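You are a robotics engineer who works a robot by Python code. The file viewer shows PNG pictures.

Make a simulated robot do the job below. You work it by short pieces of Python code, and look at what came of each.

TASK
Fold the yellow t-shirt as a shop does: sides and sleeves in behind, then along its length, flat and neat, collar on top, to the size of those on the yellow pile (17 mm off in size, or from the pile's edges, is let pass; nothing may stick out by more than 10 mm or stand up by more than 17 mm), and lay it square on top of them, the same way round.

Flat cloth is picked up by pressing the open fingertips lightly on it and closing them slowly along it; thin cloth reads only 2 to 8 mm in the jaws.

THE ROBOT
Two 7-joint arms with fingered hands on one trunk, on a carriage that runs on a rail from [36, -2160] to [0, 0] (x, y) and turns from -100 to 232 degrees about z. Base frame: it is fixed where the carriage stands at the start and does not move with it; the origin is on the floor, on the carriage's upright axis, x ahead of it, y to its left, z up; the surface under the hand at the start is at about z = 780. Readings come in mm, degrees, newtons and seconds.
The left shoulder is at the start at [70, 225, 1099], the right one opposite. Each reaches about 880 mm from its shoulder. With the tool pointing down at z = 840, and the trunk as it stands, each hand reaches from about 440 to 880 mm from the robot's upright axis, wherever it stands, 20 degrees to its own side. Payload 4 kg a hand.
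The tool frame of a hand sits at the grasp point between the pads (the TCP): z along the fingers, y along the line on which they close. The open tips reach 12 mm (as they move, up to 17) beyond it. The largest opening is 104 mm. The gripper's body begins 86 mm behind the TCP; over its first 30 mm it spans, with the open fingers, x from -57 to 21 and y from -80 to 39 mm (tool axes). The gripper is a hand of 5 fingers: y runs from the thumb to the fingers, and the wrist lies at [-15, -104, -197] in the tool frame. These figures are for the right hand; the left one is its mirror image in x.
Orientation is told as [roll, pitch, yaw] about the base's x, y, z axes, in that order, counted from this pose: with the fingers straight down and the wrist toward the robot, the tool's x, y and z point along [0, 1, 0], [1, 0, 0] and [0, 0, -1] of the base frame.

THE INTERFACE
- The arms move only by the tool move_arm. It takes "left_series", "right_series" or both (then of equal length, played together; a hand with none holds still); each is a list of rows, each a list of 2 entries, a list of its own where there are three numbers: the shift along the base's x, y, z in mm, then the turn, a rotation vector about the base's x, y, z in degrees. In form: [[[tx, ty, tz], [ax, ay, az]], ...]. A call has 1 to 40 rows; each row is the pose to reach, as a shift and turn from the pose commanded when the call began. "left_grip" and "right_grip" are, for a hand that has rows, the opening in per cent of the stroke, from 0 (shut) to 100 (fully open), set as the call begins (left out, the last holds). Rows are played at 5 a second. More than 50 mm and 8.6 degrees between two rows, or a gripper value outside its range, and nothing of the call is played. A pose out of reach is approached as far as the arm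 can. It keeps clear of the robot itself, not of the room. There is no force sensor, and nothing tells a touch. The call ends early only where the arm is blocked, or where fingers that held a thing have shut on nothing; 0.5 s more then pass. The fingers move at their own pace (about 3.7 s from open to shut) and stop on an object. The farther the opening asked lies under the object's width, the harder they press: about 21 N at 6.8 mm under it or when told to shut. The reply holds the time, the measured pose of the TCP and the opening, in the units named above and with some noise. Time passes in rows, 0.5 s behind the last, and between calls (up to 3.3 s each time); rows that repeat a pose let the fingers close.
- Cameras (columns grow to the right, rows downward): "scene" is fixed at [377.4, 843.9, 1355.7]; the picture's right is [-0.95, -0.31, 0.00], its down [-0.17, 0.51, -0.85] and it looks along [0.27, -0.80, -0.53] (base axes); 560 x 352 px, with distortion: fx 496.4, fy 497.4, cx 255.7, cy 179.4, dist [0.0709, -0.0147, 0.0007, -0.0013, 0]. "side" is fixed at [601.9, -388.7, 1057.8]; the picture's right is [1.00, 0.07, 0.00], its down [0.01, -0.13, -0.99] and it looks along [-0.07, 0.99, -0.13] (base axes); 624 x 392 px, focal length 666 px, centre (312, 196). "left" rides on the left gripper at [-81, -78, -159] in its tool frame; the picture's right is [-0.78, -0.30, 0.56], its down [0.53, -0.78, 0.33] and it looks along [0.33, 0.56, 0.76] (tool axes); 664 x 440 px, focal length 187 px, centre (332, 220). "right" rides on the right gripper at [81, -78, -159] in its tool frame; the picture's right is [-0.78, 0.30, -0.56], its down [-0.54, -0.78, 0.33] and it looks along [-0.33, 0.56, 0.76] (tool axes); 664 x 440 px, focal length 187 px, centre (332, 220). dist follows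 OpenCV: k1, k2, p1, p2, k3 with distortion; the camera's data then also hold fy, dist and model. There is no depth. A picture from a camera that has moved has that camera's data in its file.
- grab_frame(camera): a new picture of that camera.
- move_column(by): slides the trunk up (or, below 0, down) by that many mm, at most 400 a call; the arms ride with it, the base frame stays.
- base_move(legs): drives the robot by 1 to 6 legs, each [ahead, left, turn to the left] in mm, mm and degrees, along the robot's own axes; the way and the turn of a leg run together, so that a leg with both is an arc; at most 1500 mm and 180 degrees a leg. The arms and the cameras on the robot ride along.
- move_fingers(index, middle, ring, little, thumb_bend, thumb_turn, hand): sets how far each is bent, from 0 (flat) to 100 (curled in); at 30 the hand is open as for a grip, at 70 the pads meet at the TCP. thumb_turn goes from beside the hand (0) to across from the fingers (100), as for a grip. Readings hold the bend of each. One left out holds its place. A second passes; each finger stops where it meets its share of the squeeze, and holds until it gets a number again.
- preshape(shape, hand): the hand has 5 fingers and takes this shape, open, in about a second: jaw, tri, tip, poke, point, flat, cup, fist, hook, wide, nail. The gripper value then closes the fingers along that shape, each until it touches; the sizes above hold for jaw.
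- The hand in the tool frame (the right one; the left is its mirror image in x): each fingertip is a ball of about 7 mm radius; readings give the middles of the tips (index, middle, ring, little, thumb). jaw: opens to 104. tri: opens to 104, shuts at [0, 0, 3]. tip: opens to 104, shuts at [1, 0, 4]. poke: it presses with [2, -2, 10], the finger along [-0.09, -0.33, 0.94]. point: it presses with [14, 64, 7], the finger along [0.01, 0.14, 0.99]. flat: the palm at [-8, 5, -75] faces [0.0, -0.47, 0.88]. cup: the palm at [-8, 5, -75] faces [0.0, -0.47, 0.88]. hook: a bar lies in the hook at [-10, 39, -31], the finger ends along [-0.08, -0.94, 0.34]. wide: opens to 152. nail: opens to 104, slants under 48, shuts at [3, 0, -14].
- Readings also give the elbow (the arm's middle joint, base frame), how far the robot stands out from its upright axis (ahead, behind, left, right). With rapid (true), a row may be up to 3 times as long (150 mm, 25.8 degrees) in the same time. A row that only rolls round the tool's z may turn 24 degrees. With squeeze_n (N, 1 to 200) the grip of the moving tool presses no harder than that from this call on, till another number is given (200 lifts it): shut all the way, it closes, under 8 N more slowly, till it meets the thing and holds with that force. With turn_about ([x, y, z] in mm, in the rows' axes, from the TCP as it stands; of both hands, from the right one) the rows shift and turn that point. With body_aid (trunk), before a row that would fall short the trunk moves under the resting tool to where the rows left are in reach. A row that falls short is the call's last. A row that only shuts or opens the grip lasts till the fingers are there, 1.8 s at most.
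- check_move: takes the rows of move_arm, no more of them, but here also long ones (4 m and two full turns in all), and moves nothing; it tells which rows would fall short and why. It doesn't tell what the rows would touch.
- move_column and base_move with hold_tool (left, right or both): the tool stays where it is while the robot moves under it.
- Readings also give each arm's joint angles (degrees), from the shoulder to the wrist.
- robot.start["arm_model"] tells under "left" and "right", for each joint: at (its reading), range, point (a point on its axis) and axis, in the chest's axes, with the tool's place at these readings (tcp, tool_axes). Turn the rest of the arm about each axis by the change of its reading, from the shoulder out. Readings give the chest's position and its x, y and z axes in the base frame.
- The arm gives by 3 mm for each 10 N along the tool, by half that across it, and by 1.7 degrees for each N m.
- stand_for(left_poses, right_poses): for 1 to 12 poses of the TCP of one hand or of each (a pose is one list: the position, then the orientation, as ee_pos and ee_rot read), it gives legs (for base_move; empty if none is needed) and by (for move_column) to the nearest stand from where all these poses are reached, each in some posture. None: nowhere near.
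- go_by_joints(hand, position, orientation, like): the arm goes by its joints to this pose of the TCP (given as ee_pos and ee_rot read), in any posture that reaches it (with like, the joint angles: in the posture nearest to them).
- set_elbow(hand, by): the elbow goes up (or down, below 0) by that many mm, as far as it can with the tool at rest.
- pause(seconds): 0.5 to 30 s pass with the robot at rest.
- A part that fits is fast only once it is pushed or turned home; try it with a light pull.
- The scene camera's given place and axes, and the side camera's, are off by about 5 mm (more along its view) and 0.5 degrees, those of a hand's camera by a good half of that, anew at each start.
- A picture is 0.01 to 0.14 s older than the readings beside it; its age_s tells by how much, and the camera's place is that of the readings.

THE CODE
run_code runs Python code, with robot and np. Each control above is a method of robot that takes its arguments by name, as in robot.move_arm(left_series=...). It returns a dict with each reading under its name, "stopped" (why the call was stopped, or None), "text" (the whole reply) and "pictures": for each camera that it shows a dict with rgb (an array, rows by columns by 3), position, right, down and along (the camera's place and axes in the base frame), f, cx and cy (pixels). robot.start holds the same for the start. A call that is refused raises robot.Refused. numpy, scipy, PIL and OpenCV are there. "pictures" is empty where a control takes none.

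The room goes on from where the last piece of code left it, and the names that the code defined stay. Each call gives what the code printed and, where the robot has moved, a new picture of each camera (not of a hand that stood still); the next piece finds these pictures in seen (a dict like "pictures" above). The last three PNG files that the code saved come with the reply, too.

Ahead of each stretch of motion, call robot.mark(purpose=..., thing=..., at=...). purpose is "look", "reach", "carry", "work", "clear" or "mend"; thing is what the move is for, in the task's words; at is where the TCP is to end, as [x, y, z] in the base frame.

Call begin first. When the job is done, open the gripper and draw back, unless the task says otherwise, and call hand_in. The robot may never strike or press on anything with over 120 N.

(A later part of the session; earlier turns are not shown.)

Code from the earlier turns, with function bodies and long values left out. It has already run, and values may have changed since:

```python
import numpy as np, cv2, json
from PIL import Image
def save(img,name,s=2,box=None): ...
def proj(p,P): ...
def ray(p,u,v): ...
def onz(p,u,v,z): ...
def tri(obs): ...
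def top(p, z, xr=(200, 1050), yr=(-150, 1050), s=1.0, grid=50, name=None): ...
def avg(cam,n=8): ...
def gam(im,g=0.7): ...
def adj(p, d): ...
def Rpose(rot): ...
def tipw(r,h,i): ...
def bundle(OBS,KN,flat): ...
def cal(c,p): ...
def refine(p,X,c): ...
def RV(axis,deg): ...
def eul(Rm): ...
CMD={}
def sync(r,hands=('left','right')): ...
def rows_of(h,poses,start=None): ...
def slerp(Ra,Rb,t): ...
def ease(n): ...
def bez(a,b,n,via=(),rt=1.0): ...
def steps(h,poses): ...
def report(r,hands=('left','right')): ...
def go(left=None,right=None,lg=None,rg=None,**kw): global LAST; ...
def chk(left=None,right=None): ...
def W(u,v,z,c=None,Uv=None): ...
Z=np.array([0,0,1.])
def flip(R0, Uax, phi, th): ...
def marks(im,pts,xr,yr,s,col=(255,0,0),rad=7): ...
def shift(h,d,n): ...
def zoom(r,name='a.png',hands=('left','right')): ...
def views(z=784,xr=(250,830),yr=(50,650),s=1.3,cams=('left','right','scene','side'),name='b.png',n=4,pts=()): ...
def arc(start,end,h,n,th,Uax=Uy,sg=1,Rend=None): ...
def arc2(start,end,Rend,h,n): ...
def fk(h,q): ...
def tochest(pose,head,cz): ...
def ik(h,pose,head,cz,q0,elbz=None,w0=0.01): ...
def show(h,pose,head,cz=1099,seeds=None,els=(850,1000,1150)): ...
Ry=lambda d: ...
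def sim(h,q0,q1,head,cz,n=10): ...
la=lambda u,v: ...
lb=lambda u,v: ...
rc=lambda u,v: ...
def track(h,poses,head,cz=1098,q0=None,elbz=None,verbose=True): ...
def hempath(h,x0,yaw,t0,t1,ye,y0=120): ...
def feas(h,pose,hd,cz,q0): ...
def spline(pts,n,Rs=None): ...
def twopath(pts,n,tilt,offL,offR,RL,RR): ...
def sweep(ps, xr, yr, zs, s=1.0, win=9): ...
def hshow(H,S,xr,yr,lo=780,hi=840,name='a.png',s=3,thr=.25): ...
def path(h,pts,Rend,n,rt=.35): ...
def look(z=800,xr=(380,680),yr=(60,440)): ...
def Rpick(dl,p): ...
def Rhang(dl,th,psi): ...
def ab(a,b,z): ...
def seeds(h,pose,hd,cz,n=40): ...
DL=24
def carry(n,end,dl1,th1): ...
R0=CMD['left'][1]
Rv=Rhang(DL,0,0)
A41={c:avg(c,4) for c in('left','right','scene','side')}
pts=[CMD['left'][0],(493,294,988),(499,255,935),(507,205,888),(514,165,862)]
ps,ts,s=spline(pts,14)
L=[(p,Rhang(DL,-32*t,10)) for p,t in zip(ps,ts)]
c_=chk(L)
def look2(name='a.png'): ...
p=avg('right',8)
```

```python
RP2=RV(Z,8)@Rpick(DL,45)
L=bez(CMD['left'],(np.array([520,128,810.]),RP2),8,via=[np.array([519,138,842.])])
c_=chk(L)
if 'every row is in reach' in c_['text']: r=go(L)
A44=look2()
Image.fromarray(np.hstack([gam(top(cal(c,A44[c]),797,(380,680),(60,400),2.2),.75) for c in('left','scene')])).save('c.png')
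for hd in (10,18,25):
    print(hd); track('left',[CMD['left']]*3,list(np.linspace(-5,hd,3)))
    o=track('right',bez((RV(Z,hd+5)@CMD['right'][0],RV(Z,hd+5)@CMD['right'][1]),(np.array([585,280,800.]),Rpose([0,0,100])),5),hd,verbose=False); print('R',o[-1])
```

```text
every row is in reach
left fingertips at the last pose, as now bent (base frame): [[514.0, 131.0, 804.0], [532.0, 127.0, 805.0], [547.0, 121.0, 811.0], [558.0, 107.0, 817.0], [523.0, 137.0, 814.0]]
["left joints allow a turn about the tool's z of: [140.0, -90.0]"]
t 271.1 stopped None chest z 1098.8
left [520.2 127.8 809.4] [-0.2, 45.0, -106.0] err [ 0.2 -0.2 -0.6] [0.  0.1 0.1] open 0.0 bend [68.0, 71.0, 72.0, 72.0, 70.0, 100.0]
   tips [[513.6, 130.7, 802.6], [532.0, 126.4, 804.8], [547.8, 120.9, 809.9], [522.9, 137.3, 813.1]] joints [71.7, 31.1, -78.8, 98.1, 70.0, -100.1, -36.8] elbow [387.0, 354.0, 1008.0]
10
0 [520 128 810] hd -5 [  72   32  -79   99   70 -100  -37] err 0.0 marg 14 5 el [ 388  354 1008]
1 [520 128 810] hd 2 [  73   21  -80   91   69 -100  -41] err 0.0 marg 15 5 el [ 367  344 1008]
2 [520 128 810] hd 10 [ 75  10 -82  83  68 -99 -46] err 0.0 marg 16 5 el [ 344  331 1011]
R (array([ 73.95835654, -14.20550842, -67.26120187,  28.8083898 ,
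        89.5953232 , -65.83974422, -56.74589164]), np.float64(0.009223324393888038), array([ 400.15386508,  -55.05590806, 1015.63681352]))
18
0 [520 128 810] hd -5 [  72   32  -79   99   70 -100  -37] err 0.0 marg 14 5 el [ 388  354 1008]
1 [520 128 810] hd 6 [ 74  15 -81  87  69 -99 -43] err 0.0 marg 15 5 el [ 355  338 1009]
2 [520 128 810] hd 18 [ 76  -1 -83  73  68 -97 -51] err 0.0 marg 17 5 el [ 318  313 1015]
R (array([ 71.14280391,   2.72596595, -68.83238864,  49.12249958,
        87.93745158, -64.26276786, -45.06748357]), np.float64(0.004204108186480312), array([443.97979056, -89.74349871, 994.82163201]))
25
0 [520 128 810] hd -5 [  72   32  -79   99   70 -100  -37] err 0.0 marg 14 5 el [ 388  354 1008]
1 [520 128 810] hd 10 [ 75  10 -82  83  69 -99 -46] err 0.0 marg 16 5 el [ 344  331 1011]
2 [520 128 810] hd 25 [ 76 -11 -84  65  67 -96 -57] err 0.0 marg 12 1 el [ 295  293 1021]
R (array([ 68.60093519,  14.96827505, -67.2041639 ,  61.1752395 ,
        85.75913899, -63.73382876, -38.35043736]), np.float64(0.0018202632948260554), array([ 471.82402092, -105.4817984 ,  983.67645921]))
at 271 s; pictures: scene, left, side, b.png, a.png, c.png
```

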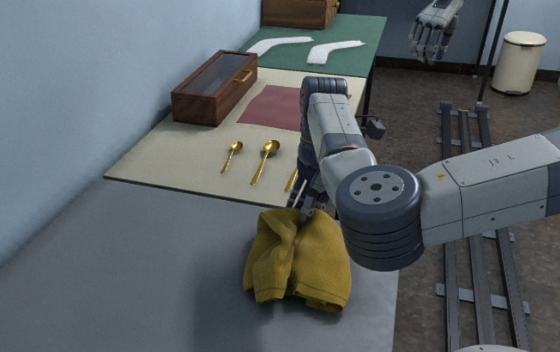

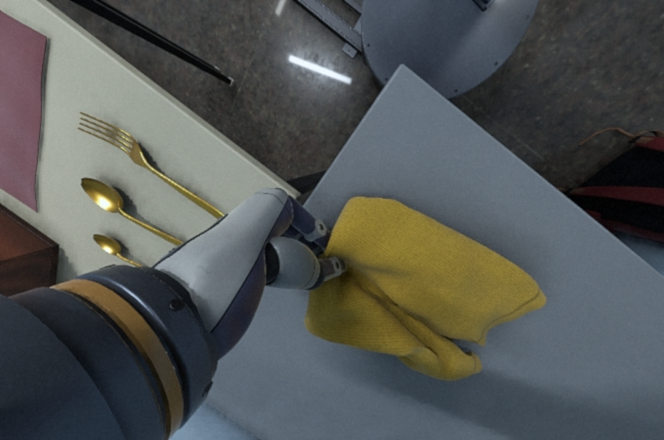

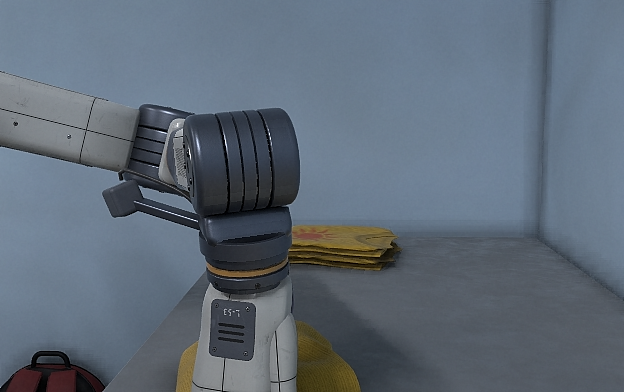

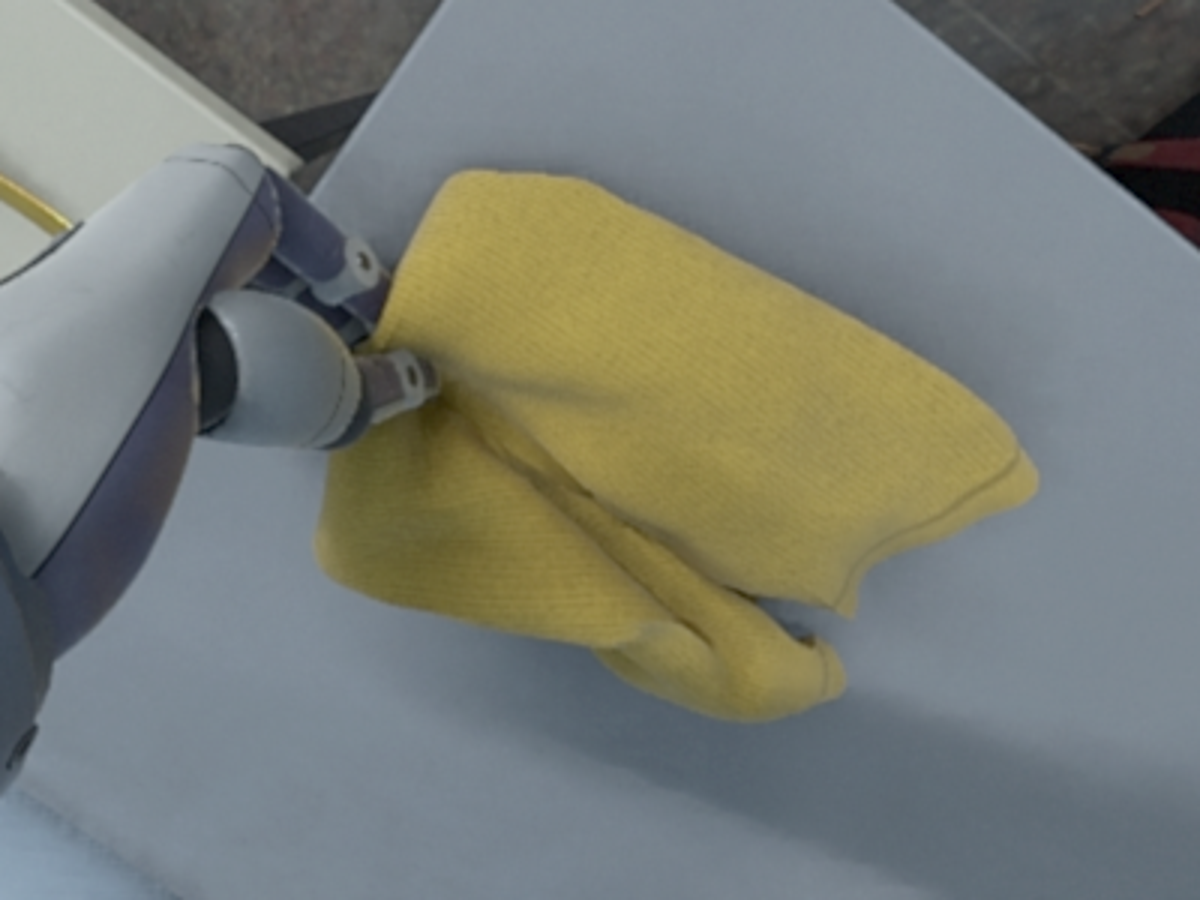

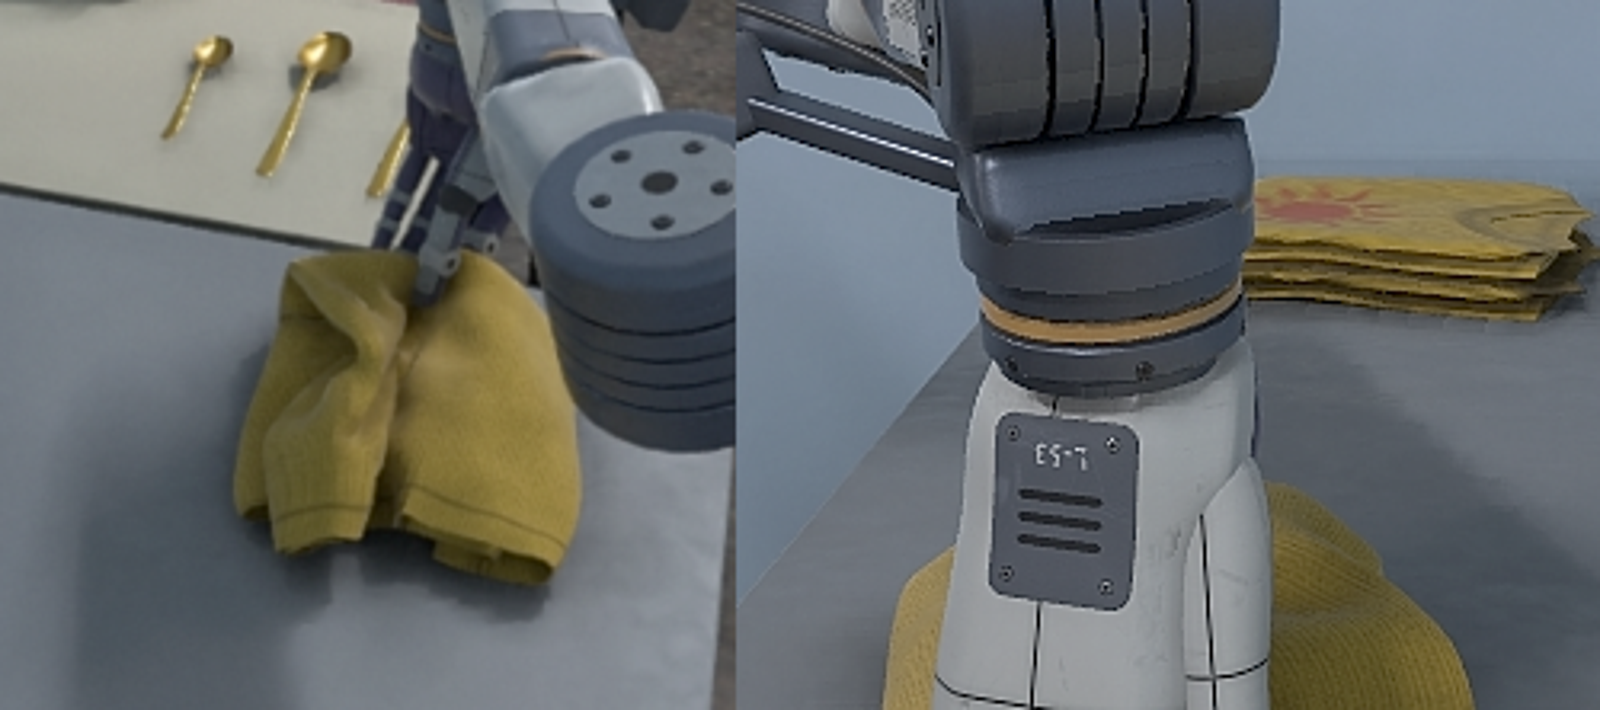

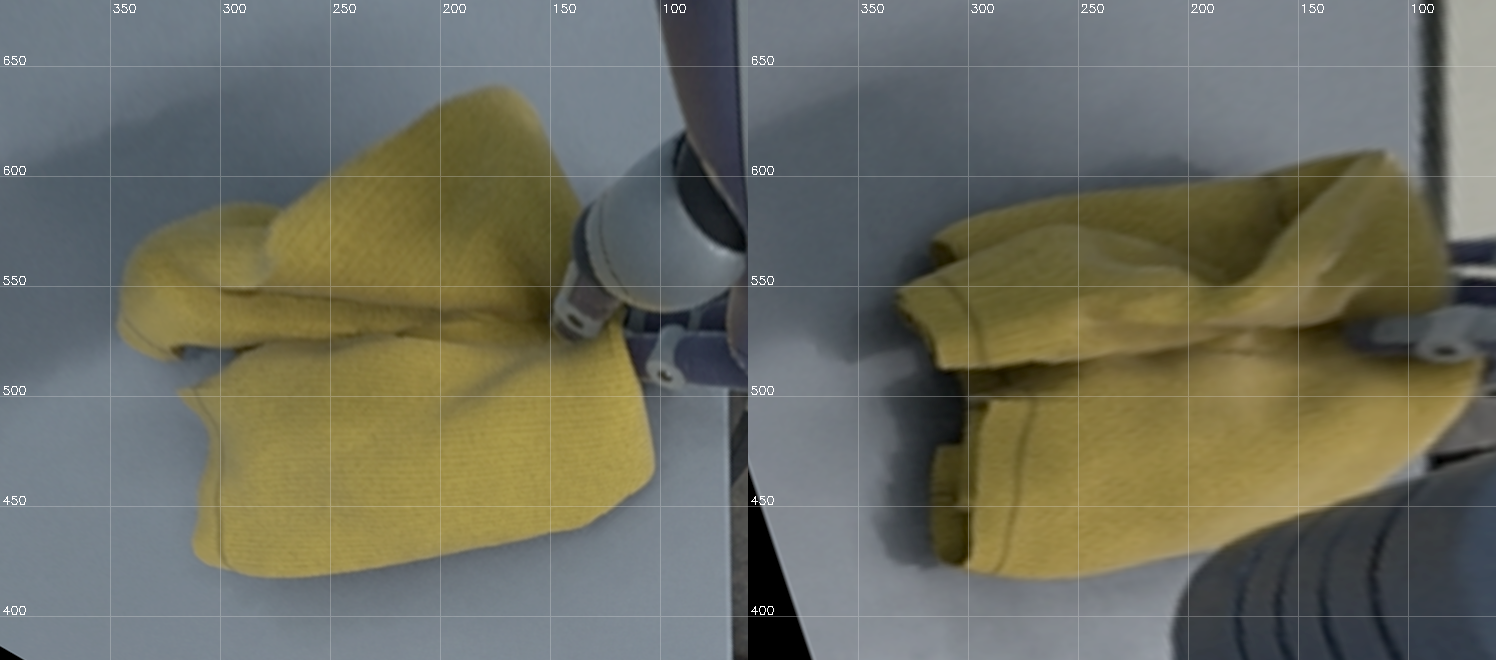

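```python
C={c:cal(c,A44[c]) for c in A44}
print('far corner',tri([(C['left'],306,321.7),(C['scene'],260.6,212.2)]))
robot.mark(purpose='mend',thing='far corner of the fold edge of the yellow t-shirt',at=[585,140,840])
r=robot.base_move(legs=[[0,0,30]],hold_tool='left'); LAST=r; print(r['stopped'],r['robot x, y, heading']); kl=CMD['left']; sync(r); report(r)
tR=(np.array([612,55,880.]),Rpose([0,-25,95]))
Rg=bez(CMD['right'],tR,12,via=[np.array([600,-60,950.])])
print(steps('right',Rg)); c_=chk(None,Rg)
o=track('right',Rg[2::3],25)
```

```text
far corner (array([599.2502956 , 148.85937582, 824.78931009]), [array([-0.6,  0.5]), array([0.3, 0.4])])
None [-0.7, 3.9, 25.4]
t 275.9 stopped None chest z 1098.5
left [519.7 130.3 809.8] [0.2, 44.9, -105.7] err [0. 0. 0.] [0. 0. 0.] open 0.0 bend [68.0, 71.0, 72.0, 72.0, 70.0, 100.0]
   tips [[513.2, 133.2, 803.0], [531.5, 128.9, 805.2], [547.3, 123.4, 810.4], [522.4, 139.8, 813.5]] joints [75.7, -11.3, -83.9, 64.4, 66.8, -96.0, -57.1] elbow [292.0, 293.0, 1019.0]
right [ 492.8 -175.5  960.1] [0.1, 0.1, 90.2] err [0. 0. 0.] [0. 0. 0.] open 25.2 bend [59.0, 59.0, 60.0, 59.0, 60.0, 100.0]
   tips [[487.0, -155.0, 955.4], [503.3, -154.3, 956.4], [520.1, -154.9, 960.0], [492.5, -198.0, 957.7]] joints [54.8, 102.2, -49.0, 119.1, 126.9, -66.9, -50.2] elbow [269.0, -493.0, 1142.0]
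(np.float64(28.4), np.float64(2.6))
every row is in reach
right fingertips at the last pose, as now bent (base frame): [[604.0, 74.0, 885.0], [621.0, 77.0, 885.0], [637.0, 76.0, 889.0], [652.0, 74.0, 901.0], [614.0, 36.0, 868.0]]
0 [ 532 -129  954] hd 25 [ 56  89 -48 112 122 -67 -47] err 0.0 marg 31 3 el [ 324 -472 1098]
1 [576 -60 935] hd 25 [ 57  76 -50 103 120 -64 -48] err 0.0 marg 40 3 el [ 378 -431 1054]
2 [603   8 906] hd 25 [ 55  64 -51  95 119 -59 -53] err 0.0 marg 44 4 el [ 412 -387 1016]
3 [612  55 880] hd 25 [ 52  57 -51  90 120 -55 -59] err 0.0 marg 44 4 el [ 425 -355  987]
at 276 s; pictures: scene, right, side
```

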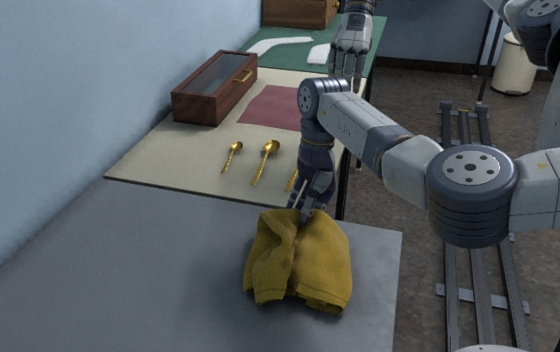

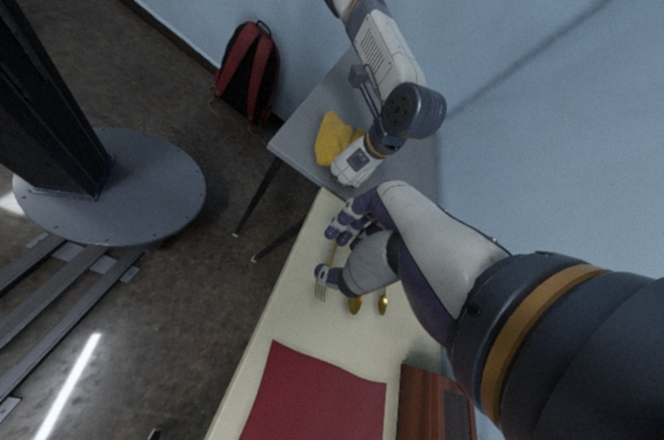

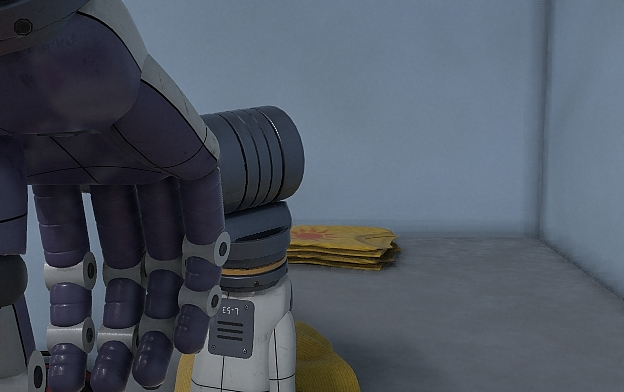

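```python
r=go(None,Rg,rg=55)
A45={c:avg(c,8) for c in('left','right','scene','side')}
save(gam(A45['right']['rgb'],.7)[40:340,60:420],'a.png',3.4)
save(gam(A45['left']['rgb'],.7)[140:440,200:600],'b.png',3)
```

```text
["right joints allow a turn about the tool's z of: [110.0, -130.0]"]
t 278.8 stopped None chest z 1097.7
right [612.8  55.4 879.7] [0.0, -24.9, 95.0] err [ 0.8  0.4 -0.3] [-0.1 -0.  -0. ] open 56.9 bend [48.0, 48.0, 48.0, 48.0, 48.0, 100.0]
   tips [[604.3, 87.9, 891.7], [621.2, 89.1, 890.4], [636.6, 89.5, 894.9], [615.0, 23.1, 860.5]] joints [51.1, 57.3, -49.1, 90.7, 119.0, -55.2, -58.0] elbow [425.0, -354.0, 985.0]
at 280 s; pictures: scene, right, side, a.png, b.png
```

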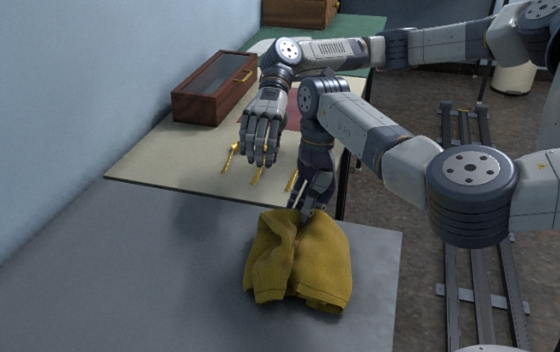

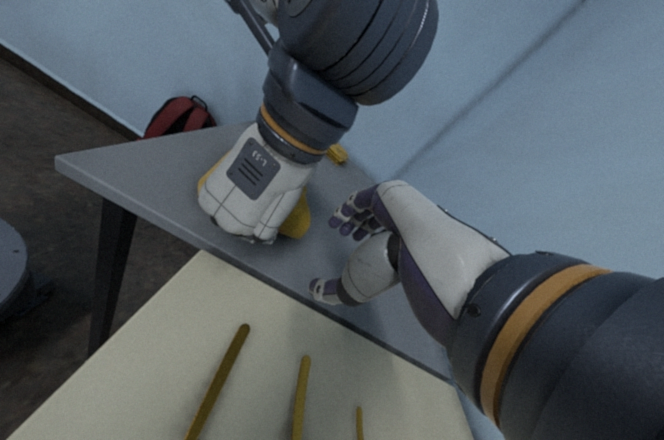

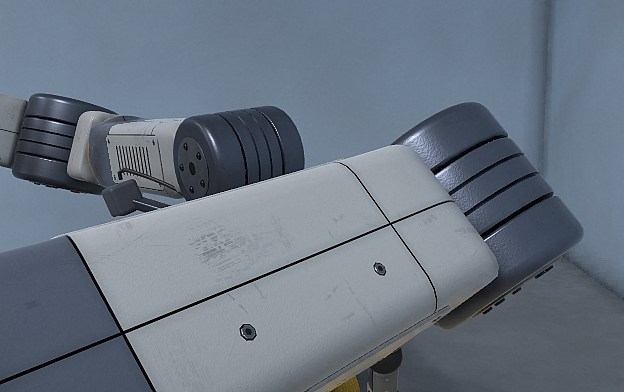

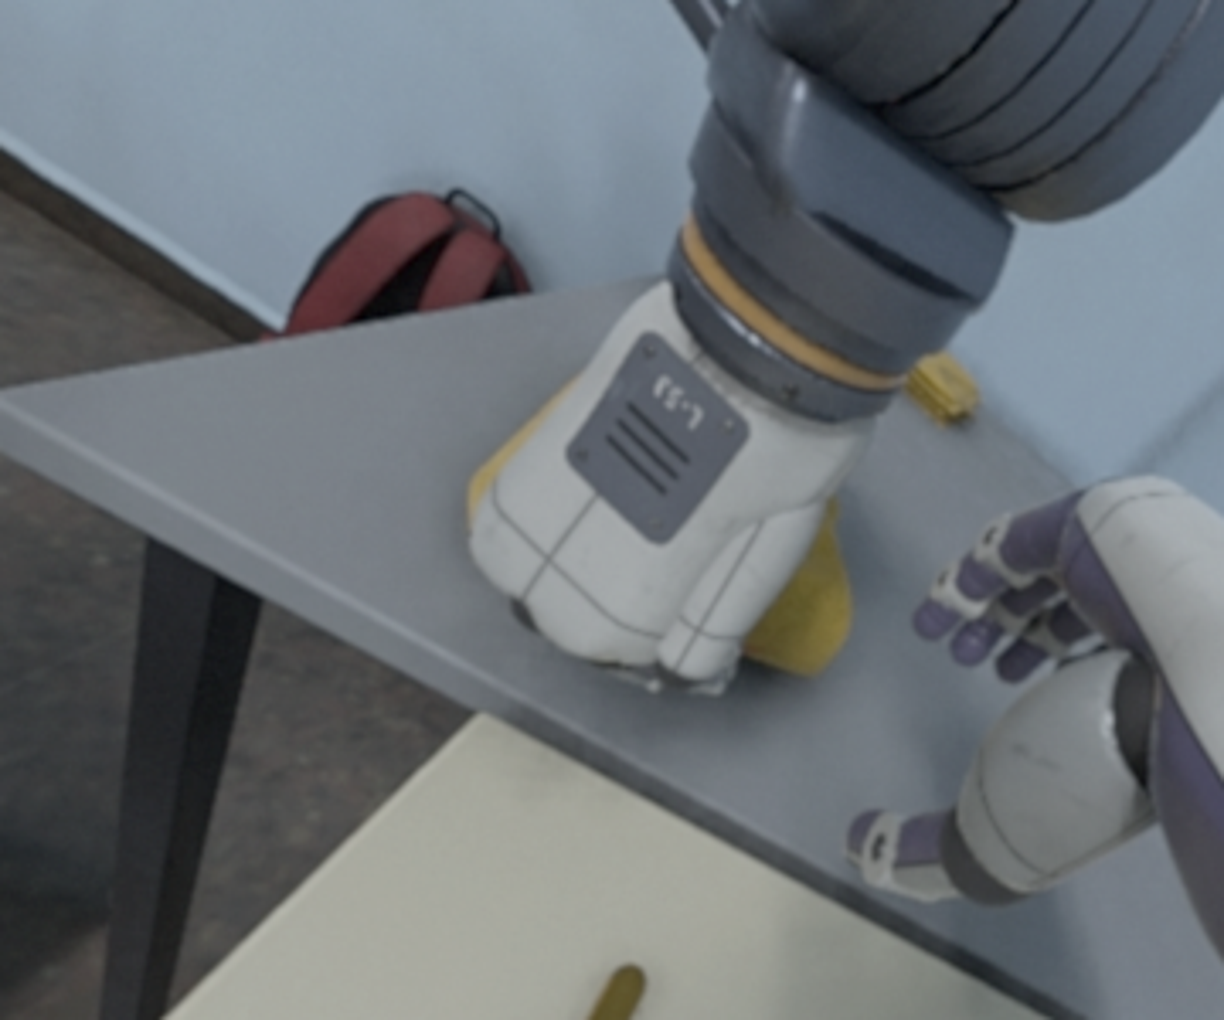

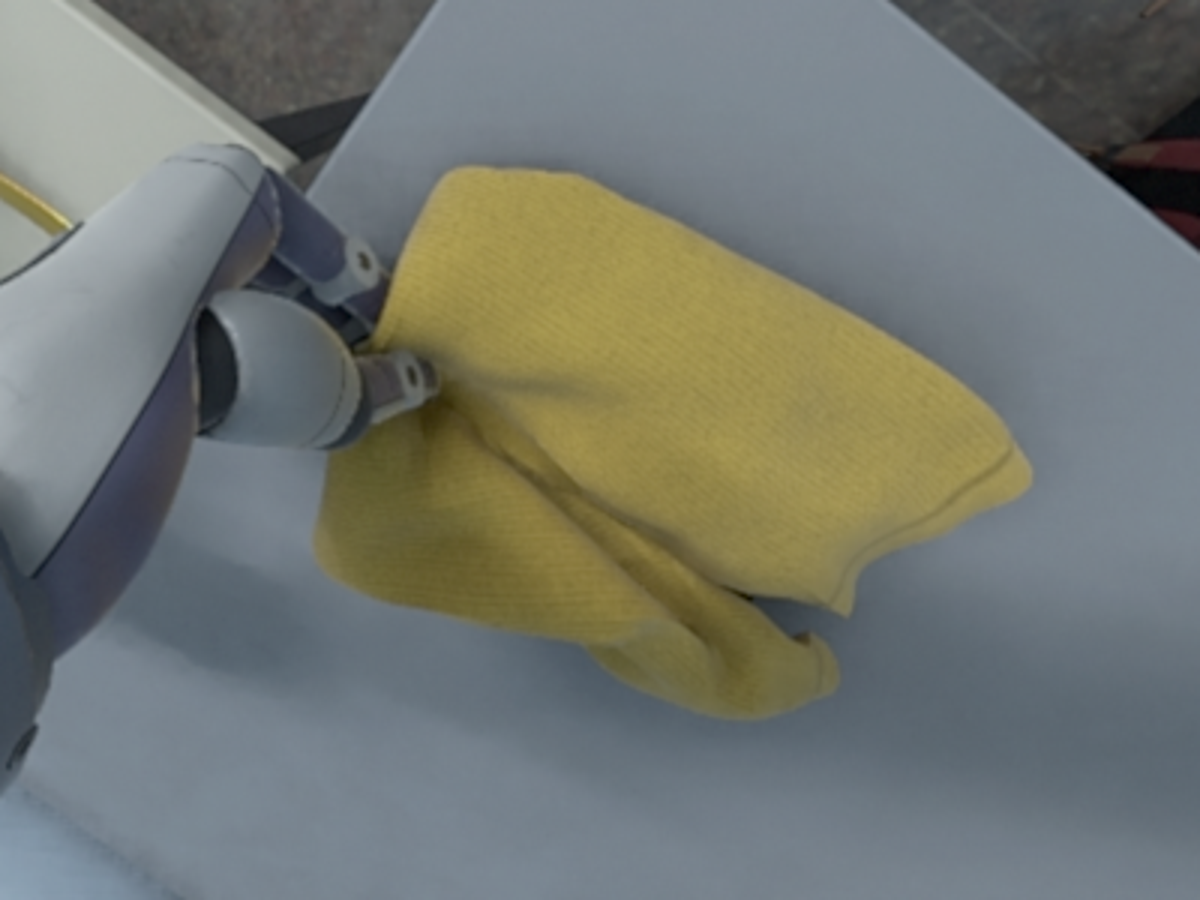

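```python
RR2=Rpose([0,-42,112]); dv=np.array([np.cos(np.radians(112)),np.sin(np.radians(112)),0])
TRC=np.array([574,163,838.])
L=bez(CMD['left'],(CMD['left'][0]+[0,4,25],RP2),7); Rg=bez(CMD['right'],(TRC-42*dv+Z*4,RR2),7)
c_=chk(L,Rg)
if 'every row is in reach' in c_['text']: r=go(L,Rg,rg=62)
A46={c:avg(c,6) for c in('left','right','scene','side')}
save(gam(A46['right']['rgb'],.7)[100:340,160:420],'a.png',4)
save(gam(A46['left']['rgb'],.7)[140:440,200:600],'b.png',3)
save(gam(A46['scene']['rgb'],.7)[150:330,215:365],'c.png',6)
```

```text
every row is in reach
left fingertips at the last pose, as now bent (base frame): [[513.0, 137.0, 828.0], [532.0, 133.0, 830.0], [547.0, 127.0, 836.0], [557.0, 113.0, 842.0], [522.0, 143.0, 838.0]]
right fingertips at the last pose, as now bent (base frame): [[573.0, 148.0, 862.0], [589.0, 155.0, 862.0], [605.0, 159.0, 866.0], [622.0, 159.0, 876.0], [599.0, 100.0, 815.0]]
["left joints allow a turn about the tool's z of: [20.0, -130.0]", "right joints allow a turn about the tool's z of: [50.0, -100.0]"]
t 281.2 stopped None chest z 1098.9
left [519.4 134.5 834.9] [0.2, 44.9, -105.7] err [-0.3  0.2  0.1] [-0.1 -0.1  0.2] open 0.0 bend [68.0, 71.0, 72.0, 72.0, 70.0, 100.0]
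   tips [[512.9, 137.4, 828.1], [531.2, 133.1, 830.3], [547.0, 127.6, 835.5], [522.1, 144.0, 838.6]] joints [82.2, -10.2, -88.6, 65.9, 75.3, -93.8, -55.5] elbow [297.0, 302.0, 1055.0]
right [589.7 123.9 841.8] [-0.2, -42.1, 112.1] err [-0.  -0.2 -0.2] [ 0.1 -0.1 -0. ] open 65.5 bend [45.0, 45.0, 45.0, 45.0, 45.0, 99.0]
   tips [[572.0, 150.1, 864.2], [587.8, 157.3, 864.9], [603.3, 161.8, 868.7], [600.0, 97.9, 812.5]] joints [46.2, 39.4, -43.8, 70.4, 132.6, -70.2, -84.5] elbow [435.0, -269.0, 922.0]
at 281 s; pictures: scene, right, left, side, a.png, b.png, c.png
```

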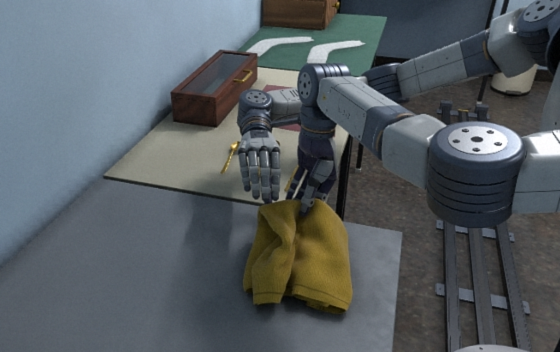

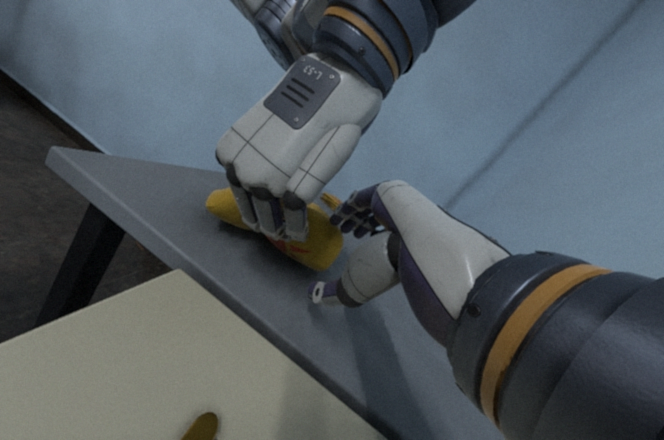

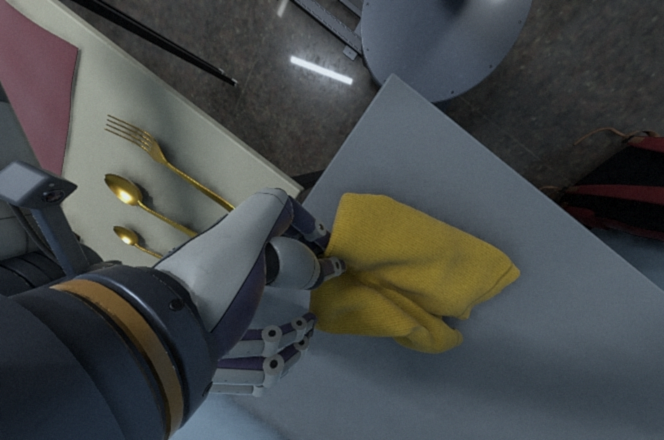

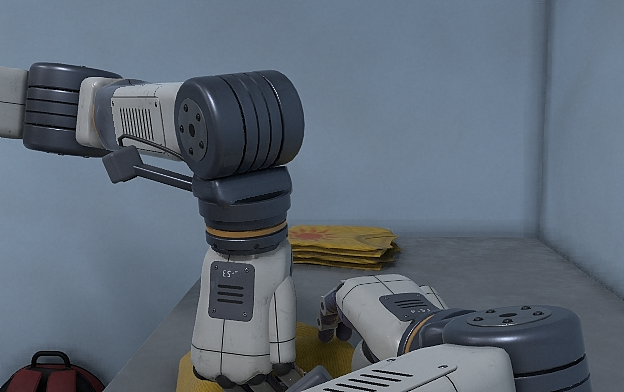

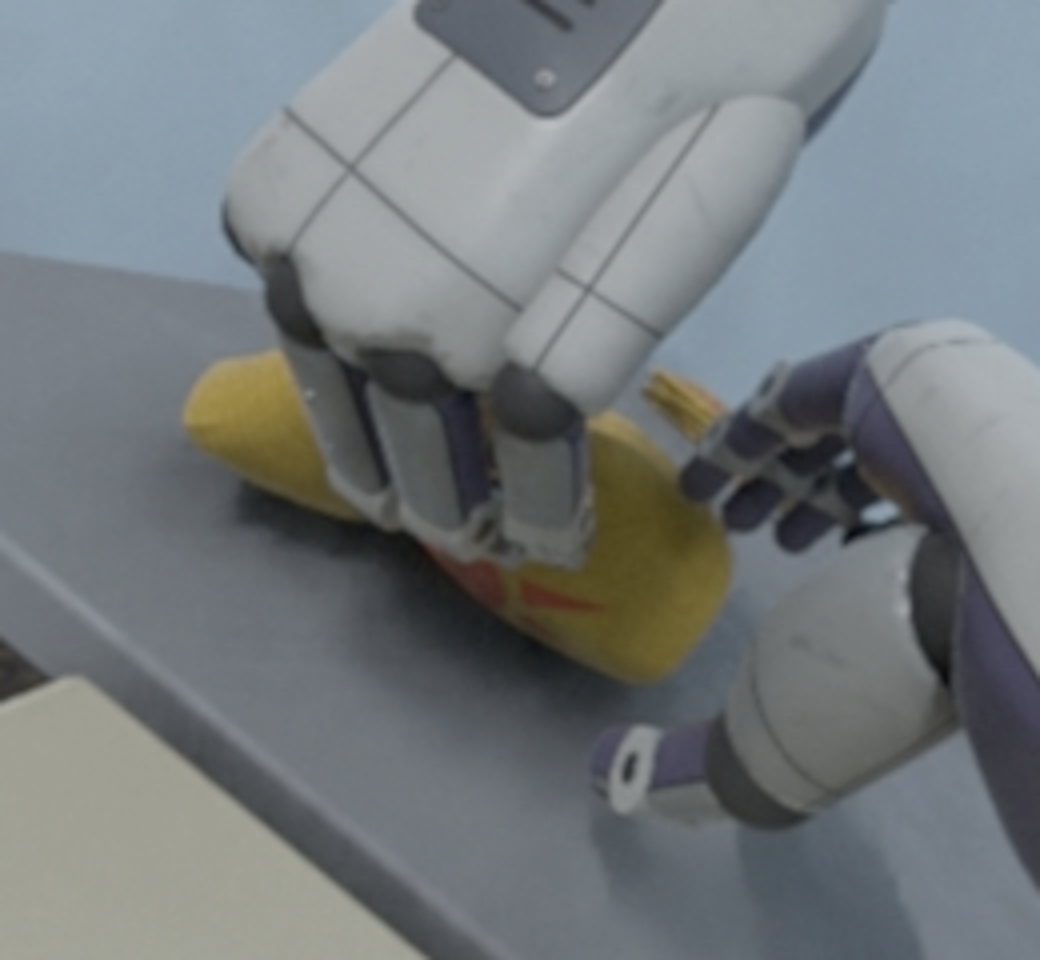

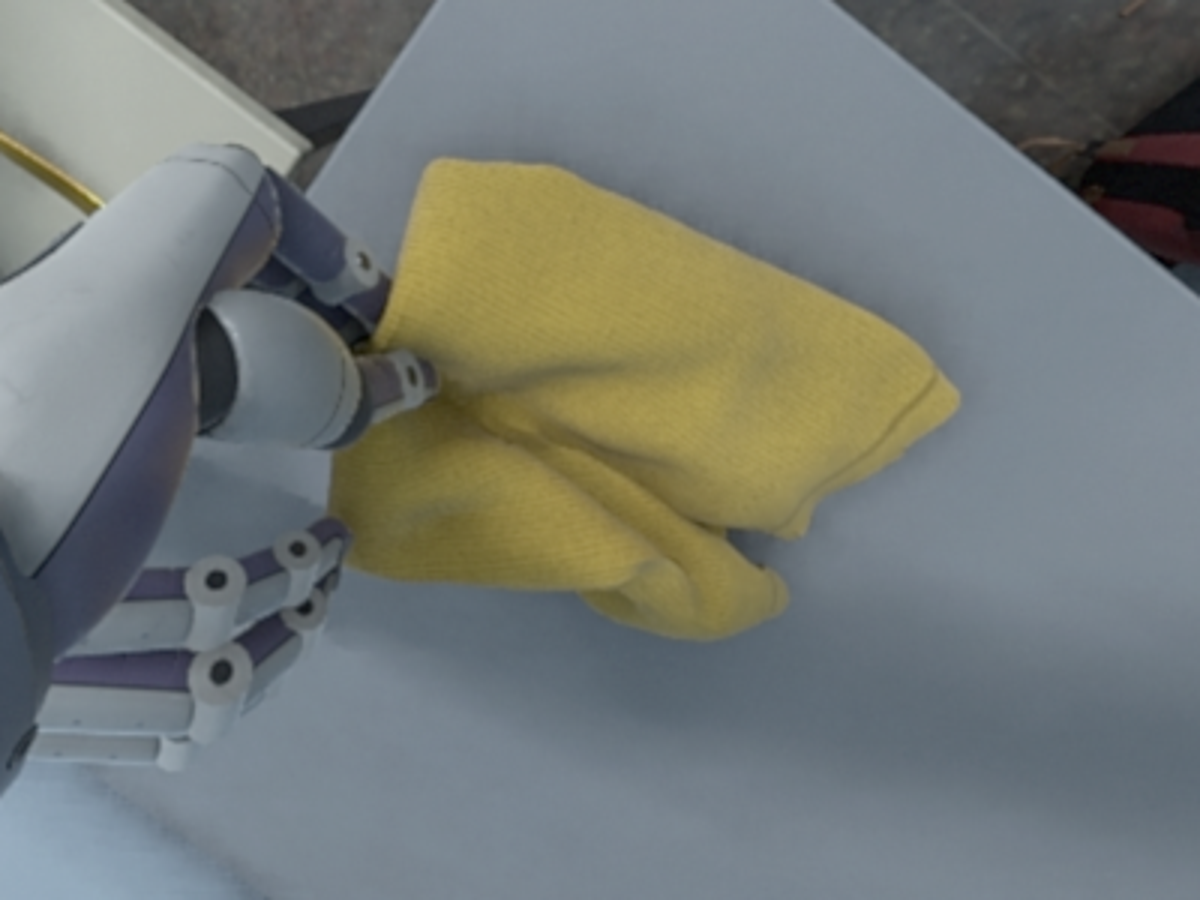

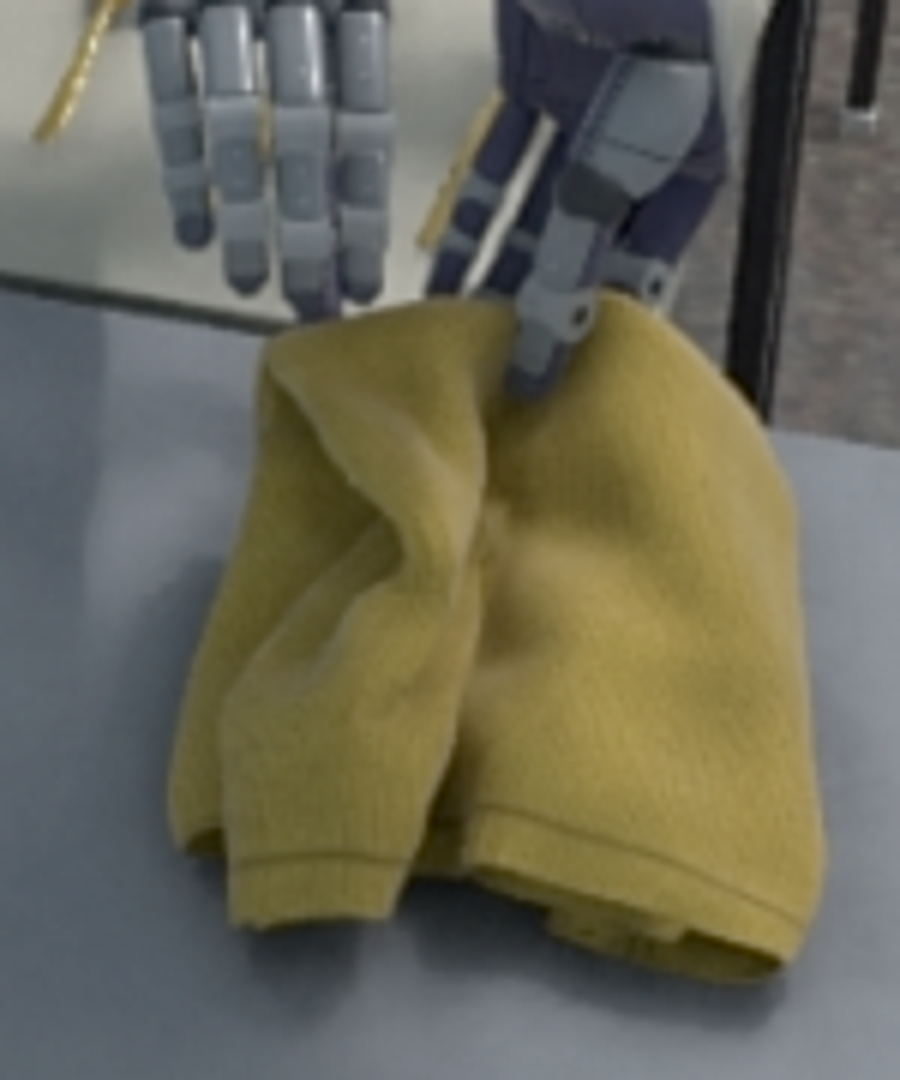

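```python
C={c:cal(c,A46[c]) for c in A46}
print('far',tri([(C['right'],160+728/4,100+560/4),(C['scene'],215+265/6,150+345/6)]))
print('far3',tri([(C['right'],160+728/4,100+560/4),(C['scene'],215+265/6,150+345/6),(C['left'],200+335/3,140+555/3)]))
print('near',tri([(C['right'],160+186/4,100+415/4),(C['left'],200+432/3,140+163/3)]))
print('low far',onz(C['right'],160+650/4,100+683/4,788))
```

```text
far (array([594.74656268, 168.29231041, 849.24050362]), [array([1.2, 0.4]), array([0.8, 0.4])])
far3 (array([595.66651367, 164.44323353, 849.11461247]), [array([1.5, 1.7]), array([ 1. , -0.8]), array([ 2. , -0.3])])
near (array([467.47682203, 100.74637856, 809.6783641 ]), [array([1.7, 0.5]), array([ 0. , -1.4])])
low far [602.109143   194.87555357 788.        ]
at 281 s; pictures: none, as the robot has not moved
```

```python
RR2=Rpose([0,-42,118]); TRC=np.array([573,166,835.])
Rg=bez(CMD['right'],(TRC,RR2),5,via=[TRC+[3,-8,6]])
c_=chk(None,Rg)
if 'every row is in reach' in c_['text']:
    r=go(None,Rg)
    r=go(None,[CMD['right']]*12,rg=0)
def look3():
    A={c:avg(c,4) for c in('left','right','scene','side')}
    save(gam(A['right']['rgb'],.7)[100:340,130:420],'a.png',3.6)
    save(gam(A['left']['rgb'],.7)[140:440,200:600],'b.png',2.6)
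    save(gam(A['scene']['rgb'],.7)[140:340,205:395],'c.png',5); return A
A47=look3()
```

```text
every row is in reach
right fingertips at the last pose, as now bent (base frame): [[553.0, 191.0, 858.0], [568.0, 199.0, 858.0], [583.0, 205.0, 862.0], [599.0, 206.0, 872.0], [586.0, 141.0, 806.0]]
["right joints allow a turn about the tool's z of: [60.0, -90.0]"]
t 282.8 stopped None chest z 1098.9
right [573.1 166.2 835.3] [-0.2, -42.0, 117.9] err [0.1 0.2 0.3] [ 0.1 -0.1 -0.2] open 65.5 bend [45.0, 45.0, 45.0, 45.0, 45.0, 99.0]
   tips [[552.9, 190.6, 857.7], [567.8, 199.3, 858.4], [582.7, 205.3, 862.2], [586.0, 141.3, 806.0]] joints [50.3, 32.8, -47.7, 64.7, 131.7, -73.4, -86.4] elbow [446.0, -227.0, 921.0]
["right joints allow a turn about the tool's z of: [60.0, -90.0]"]
t 287.7 stopped None chest z 1098.9
right [573.2 166.1 835.4] [-0.2, -42.1, 117.9] err [0.2 0.1 0.4] [ 0.2 -0.1 -0.2] open 0.0 bend [70.0, 70.0, 72.0, 72.0, 66.0, 100.0]
   tips [[566.5, 168.1, 834.3], [578.5, 175.4, 833.6], [597.5, 178.3, 835.6], [577.6, 158.6, 823.0]] joints [50.3, 32.8, -47.6, 64.7, 131.7, -73.4, -86.4] elbow [446.0, -227.0, 921.0]
at 288 s; pictures: scene, right, side, a.png, b.png, c.png
```

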